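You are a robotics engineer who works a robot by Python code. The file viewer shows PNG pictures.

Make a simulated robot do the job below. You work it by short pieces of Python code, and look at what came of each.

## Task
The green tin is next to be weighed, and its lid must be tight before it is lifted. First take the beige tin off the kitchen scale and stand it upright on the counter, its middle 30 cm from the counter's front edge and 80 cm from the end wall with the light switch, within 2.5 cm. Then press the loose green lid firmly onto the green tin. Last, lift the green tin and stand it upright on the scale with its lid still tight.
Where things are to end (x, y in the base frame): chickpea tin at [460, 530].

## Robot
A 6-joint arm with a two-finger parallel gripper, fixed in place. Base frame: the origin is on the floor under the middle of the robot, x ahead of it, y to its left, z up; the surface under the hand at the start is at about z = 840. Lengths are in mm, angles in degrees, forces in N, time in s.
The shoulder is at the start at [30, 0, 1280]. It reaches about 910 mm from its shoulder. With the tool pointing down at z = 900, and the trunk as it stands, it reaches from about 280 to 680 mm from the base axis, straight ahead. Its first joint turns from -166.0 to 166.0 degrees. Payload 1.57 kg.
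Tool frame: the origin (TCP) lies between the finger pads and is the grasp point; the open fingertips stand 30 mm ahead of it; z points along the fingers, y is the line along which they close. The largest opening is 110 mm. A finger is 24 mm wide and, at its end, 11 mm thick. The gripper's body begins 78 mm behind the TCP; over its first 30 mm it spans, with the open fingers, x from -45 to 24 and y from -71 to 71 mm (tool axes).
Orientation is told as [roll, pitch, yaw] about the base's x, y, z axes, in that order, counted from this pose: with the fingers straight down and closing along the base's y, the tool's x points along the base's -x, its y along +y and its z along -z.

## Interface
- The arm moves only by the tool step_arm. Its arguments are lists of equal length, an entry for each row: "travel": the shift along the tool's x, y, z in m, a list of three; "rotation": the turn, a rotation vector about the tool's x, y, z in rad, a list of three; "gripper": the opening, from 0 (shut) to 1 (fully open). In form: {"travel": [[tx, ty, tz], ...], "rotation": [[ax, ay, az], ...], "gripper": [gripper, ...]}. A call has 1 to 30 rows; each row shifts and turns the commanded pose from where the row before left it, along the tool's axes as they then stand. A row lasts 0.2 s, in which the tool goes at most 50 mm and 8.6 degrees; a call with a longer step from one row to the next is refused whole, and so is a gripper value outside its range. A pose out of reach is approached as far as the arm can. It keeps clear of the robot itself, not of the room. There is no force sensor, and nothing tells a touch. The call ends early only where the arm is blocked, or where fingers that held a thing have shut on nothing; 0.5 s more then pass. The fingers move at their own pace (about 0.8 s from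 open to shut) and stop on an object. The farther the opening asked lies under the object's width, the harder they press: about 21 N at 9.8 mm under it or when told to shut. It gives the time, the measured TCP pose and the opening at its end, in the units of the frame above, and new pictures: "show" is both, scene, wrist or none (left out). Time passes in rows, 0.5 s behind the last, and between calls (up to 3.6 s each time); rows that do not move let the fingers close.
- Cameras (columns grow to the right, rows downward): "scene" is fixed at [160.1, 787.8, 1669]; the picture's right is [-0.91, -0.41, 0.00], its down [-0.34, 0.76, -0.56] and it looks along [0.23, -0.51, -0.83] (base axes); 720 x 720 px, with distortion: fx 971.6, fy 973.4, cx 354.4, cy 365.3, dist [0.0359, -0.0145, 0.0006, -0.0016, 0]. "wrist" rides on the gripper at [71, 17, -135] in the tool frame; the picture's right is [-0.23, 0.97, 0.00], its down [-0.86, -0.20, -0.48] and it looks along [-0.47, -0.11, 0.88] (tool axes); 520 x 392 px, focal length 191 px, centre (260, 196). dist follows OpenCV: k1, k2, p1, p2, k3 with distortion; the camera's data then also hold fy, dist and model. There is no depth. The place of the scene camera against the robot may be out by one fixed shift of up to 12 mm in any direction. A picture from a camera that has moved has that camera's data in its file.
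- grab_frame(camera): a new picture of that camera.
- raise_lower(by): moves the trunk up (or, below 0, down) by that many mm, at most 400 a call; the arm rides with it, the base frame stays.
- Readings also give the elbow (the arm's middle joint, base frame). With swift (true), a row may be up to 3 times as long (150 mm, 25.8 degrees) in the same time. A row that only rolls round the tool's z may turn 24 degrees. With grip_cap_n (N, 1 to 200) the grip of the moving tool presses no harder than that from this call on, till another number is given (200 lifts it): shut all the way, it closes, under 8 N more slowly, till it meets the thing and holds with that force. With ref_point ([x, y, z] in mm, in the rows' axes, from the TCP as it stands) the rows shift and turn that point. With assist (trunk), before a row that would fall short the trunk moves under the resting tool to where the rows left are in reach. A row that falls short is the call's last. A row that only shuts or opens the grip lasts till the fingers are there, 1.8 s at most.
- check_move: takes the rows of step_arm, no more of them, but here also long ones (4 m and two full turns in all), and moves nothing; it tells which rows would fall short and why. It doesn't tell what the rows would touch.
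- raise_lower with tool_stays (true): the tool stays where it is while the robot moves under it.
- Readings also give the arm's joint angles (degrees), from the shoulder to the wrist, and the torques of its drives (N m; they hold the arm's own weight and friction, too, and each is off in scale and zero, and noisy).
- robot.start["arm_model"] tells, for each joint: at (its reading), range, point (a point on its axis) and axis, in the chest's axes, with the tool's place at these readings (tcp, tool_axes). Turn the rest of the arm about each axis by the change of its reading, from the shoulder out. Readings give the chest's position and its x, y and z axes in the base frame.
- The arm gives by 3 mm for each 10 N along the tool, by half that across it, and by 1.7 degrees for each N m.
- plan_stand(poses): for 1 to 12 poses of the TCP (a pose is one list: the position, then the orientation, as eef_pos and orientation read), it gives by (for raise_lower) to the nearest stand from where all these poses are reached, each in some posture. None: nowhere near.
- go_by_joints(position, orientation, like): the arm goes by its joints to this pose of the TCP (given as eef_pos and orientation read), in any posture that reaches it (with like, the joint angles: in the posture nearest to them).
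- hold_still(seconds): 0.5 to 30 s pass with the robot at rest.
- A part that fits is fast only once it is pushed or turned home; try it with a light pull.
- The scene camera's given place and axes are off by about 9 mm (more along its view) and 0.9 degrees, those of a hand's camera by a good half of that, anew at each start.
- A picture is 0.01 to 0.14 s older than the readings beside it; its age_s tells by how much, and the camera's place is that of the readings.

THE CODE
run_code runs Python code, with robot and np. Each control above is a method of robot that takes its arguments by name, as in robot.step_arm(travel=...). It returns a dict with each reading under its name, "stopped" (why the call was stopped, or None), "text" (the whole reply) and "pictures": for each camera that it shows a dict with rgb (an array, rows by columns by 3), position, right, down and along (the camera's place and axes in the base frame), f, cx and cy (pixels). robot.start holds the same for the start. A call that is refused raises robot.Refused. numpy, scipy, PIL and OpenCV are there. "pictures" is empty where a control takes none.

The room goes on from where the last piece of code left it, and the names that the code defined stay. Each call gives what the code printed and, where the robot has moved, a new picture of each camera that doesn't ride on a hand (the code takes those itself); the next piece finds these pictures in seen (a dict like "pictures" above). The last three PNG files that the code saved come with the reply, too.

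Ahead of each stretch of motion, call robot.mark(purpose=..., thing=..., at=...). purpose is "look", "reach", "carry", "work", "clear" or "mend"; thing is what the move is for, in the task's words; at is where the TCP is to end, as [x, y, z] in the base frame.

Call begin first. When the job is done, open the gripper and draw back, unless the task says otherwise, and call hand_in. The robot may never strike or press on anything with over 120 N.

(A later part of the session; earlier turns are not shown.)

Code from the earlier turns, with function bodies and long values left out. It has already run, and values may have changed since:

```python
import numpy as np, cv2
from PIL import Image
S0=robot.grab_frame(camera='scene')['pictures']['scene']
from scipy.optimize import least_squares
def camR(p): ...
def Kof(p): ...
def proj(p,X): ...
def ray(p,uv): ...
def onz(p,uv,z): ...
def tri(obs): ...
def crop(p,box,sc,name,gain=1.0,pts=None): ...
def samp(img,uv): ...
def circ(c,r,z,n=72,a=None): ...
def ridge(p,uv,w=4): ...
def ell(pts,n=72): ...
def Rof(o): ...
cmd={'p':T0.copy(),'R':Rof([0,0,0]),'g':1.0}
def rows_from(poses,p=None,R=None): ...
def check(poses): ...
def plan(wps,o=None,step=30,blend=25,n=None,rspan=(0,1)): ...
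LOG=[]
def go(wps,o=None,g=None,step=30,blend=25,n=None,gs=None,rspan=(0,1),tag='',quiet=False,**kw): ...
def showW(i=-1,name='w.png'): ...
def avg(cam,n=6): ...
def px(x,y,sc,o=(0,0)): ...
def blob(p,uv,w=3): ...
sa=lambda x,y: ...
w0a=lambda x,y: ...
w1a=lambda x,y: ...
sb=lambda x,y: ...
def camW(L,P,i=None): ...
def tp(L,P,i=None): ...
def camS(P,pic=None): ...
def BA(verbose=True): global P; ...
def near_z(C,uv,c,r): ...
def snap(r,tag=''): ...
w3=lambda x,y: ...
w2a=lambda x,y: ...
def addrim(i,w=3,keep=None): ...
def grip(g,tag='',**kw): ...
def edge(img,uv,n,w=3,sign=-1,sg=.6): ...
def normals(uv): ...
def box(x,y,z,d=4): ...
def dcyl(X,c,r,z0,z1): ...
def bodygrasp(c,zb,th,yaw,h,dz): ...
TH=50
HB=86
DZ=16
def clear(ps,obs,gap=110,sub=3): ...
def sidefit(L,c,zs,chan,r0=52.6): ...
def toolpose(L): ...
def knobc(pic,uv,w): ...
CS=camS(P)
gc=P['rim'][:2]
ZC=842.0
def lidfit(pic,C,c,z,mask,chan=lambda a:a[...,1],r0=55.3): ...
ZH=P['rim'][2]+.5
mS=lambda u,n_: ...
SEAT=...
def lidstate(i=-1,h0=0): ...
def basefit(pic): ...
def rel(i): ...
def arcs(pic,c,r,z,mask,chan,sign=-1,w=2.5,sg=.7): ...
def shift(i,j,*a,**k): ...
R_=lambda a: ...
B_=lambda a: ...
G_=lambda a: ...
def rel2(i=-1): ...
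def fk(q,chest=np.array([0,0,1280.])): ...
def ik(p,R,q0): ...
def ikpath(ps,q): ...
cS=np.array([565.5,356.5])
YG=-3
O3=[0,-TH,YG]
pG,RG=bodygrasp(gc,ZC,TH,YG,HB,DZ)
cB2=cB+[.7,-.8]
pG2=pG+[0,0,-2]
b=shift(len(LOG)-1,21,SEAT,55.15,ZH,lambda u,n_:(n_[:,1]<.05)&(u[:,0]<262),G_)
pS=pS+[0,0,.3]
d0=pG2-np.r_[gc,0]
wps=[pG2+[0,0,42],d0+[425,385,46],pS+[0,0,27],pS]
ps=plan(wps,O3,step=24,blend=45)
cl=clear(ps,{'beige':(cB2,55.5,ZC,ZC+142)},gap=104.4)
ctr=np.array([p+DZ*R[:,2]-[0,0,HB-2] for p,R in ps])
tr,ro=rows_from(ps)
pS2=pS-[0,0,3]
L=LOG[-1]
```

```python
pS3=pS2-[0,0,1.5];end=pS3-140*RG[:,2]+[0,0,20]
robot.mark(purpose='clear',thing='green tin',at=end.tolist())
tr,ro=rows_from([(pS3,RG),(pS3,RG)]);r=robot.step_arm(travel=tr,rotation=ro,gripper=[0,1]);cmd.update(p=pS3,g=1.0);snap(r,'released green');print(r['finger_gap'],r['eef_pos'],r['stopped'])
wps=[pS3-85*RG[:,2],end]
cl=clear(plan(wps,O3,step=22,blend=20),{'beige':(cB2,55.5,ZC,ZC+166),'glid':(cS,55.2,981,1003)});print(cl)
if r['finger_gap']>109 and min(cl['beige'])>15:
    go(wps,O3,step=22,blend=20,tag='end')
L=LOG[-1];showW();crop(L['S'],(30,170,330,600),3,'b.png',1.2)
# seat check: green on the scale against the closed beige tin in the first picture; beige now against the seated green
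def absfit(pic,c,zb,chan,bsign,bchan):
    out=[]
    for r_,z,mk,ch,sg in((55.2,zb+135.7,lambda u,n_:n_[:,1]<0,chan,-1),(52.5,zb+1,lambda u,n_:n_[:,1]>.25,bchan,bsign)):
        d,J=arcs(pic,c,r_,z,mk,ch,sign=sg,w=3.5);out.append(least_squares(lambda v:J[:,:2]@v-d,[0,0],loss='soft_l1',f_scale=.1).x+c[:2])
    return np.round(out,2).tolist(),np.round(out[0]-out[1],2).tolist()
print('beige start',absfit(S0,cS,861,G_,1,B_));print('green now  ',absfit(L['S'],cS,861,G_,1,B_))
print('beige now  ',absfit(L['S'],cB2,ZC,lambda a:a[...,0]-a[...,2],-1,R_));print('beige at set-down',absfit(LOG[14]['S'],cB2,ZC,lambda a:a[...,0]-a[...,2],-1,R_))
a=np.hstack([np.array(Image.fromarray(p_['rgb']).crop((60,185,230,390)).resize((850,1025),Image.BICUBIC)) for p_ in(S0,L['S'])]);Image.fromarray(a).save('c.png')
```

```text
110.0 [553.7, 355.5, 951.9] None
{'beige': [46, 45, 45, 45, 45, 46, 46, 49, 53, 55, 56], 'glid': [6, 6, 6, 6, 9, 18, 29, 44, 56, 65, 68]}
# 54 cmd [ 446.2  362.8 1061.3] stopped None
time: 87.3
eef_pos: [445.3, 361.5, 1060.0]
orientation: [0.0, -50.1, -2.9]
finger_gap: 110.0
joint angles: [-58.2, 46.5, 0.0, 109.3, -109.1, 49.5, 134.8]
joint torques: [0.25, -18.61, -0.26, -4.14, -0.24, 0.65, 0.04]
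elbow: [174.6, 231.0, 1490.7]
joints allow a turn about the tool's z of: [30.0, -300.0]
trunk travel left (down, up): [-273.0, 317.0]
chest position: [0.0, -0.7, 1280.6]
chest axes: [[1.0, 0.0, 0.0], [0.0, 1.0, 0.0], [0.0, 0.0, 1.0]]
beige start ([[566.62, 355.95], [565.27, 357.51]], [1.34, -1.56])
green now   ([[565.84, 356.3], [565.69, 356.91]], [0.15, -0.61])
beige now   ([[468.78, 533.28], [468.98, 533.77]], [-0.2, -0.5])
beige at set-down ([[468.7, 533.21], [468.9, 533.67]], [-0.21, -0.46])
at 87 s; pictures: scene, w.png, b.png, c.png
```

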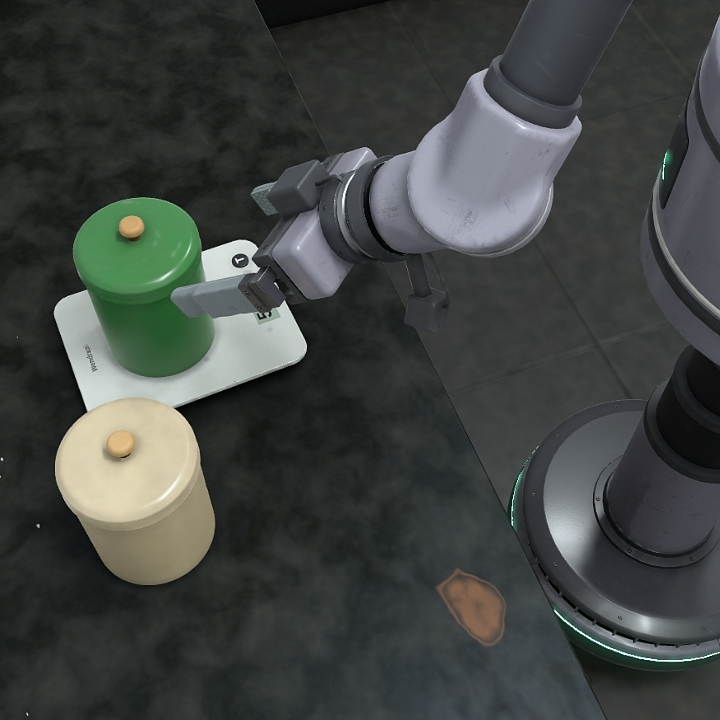

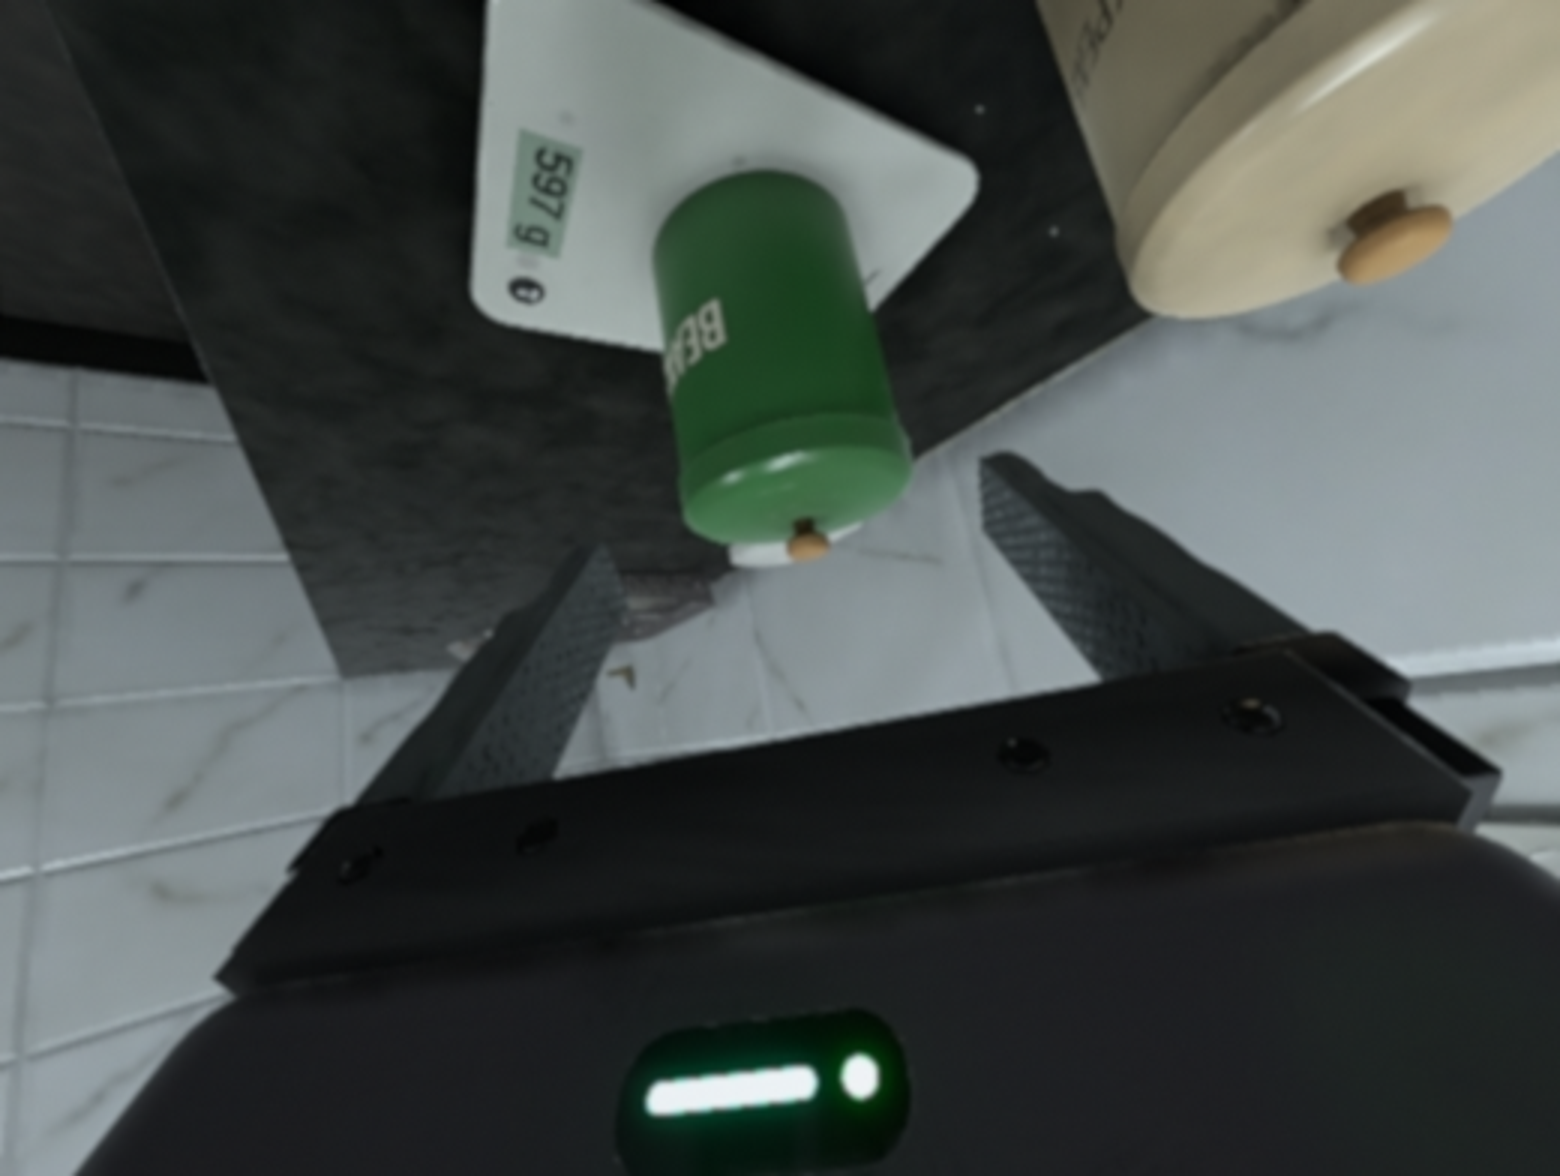

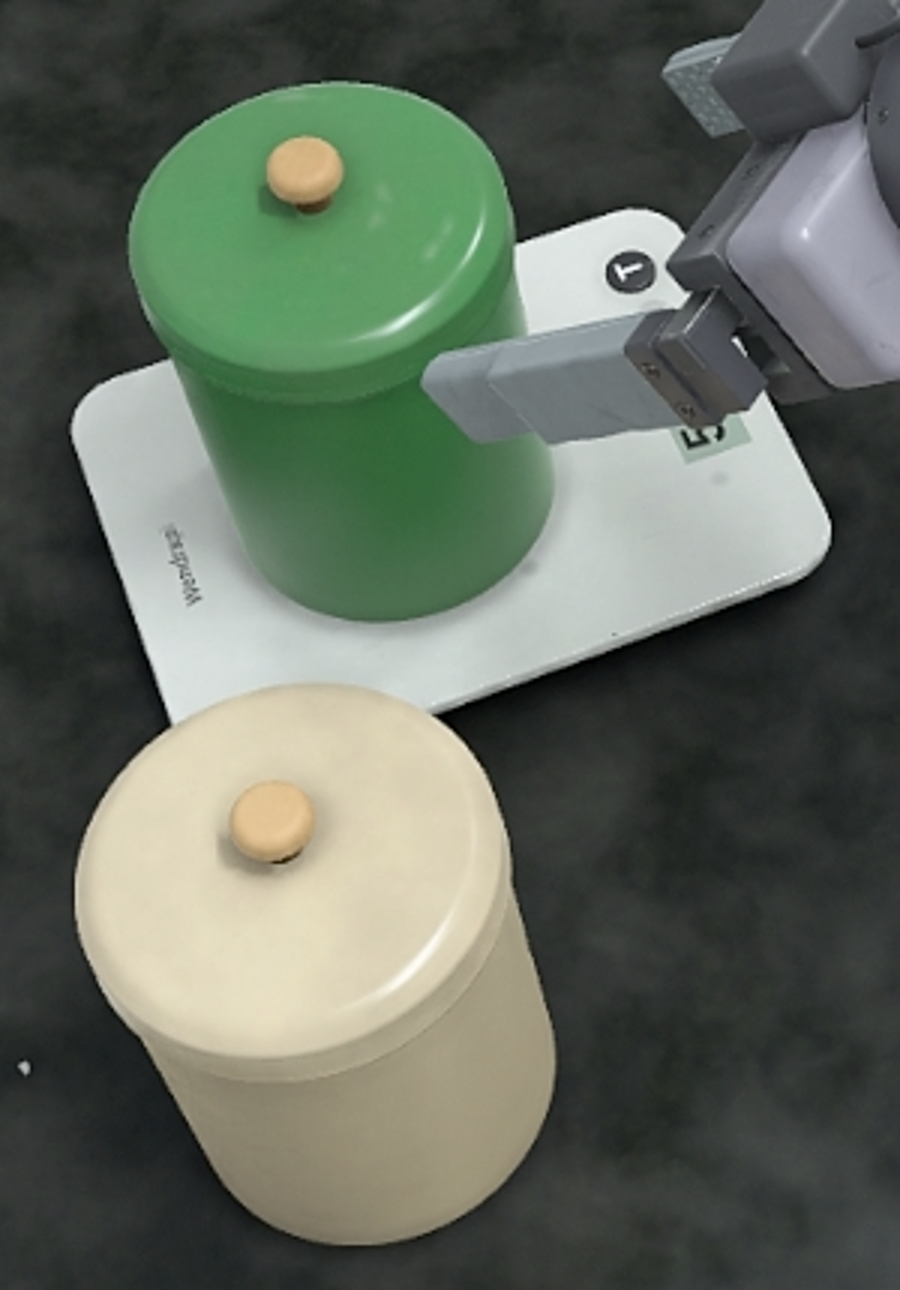

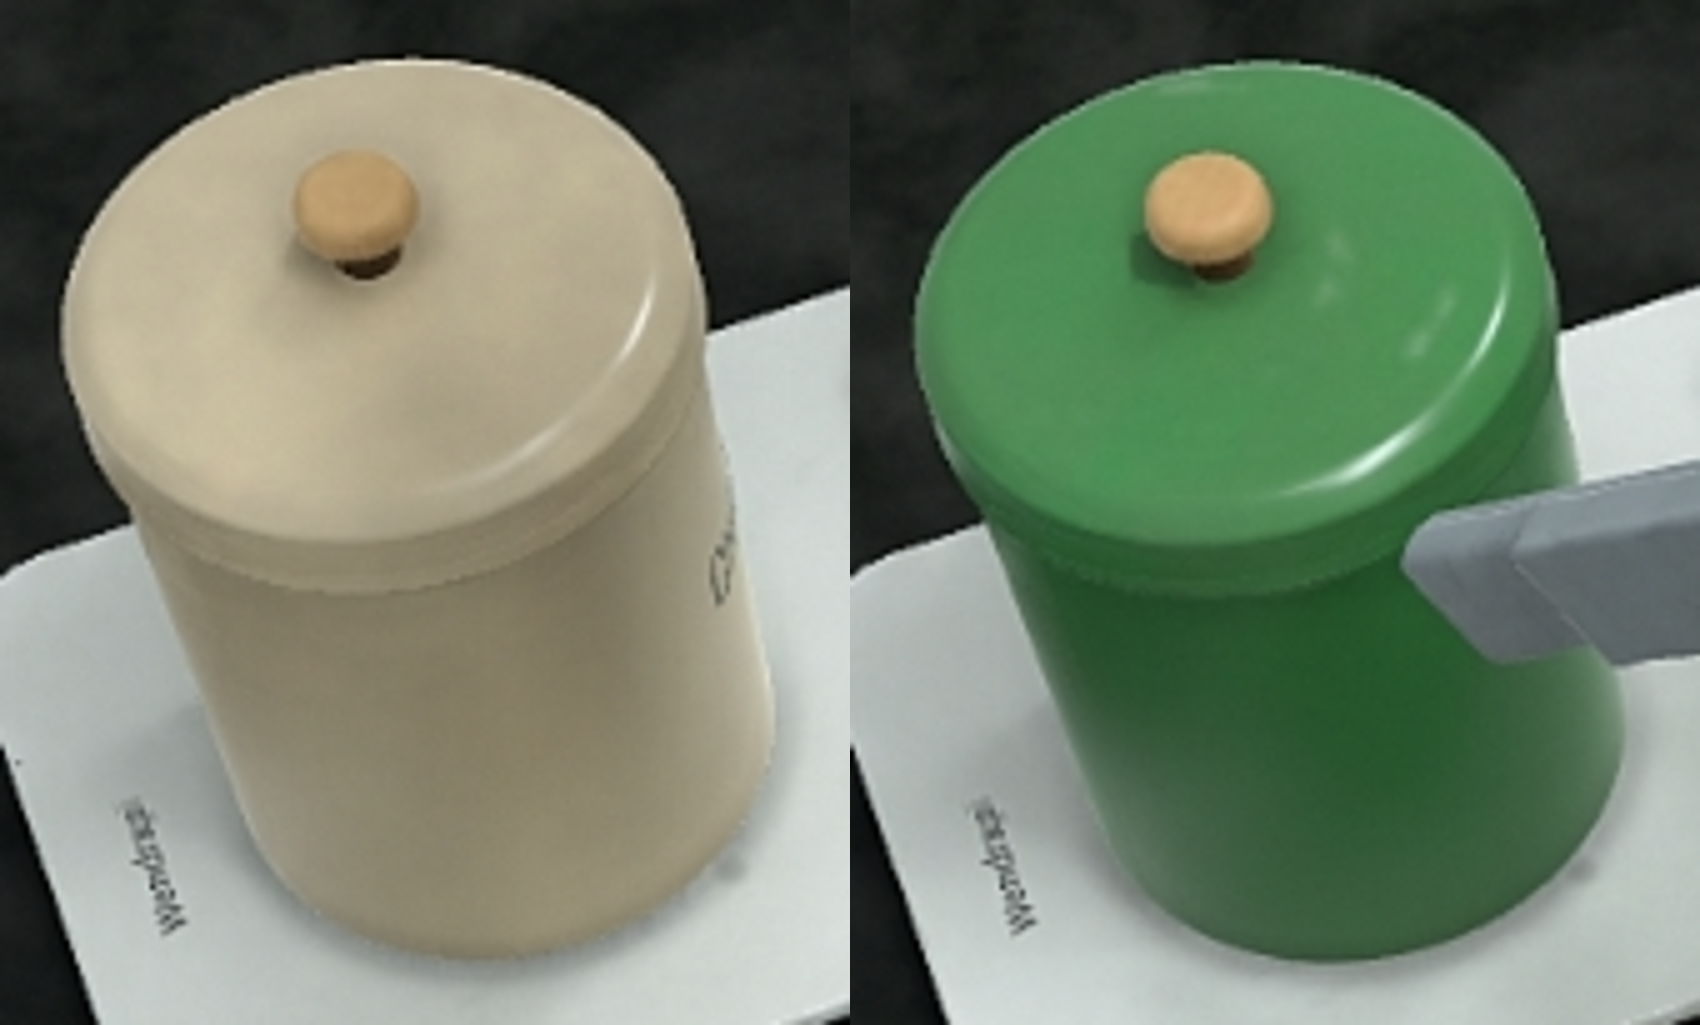

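Request:
hand_in()

```text
Handed in.
```

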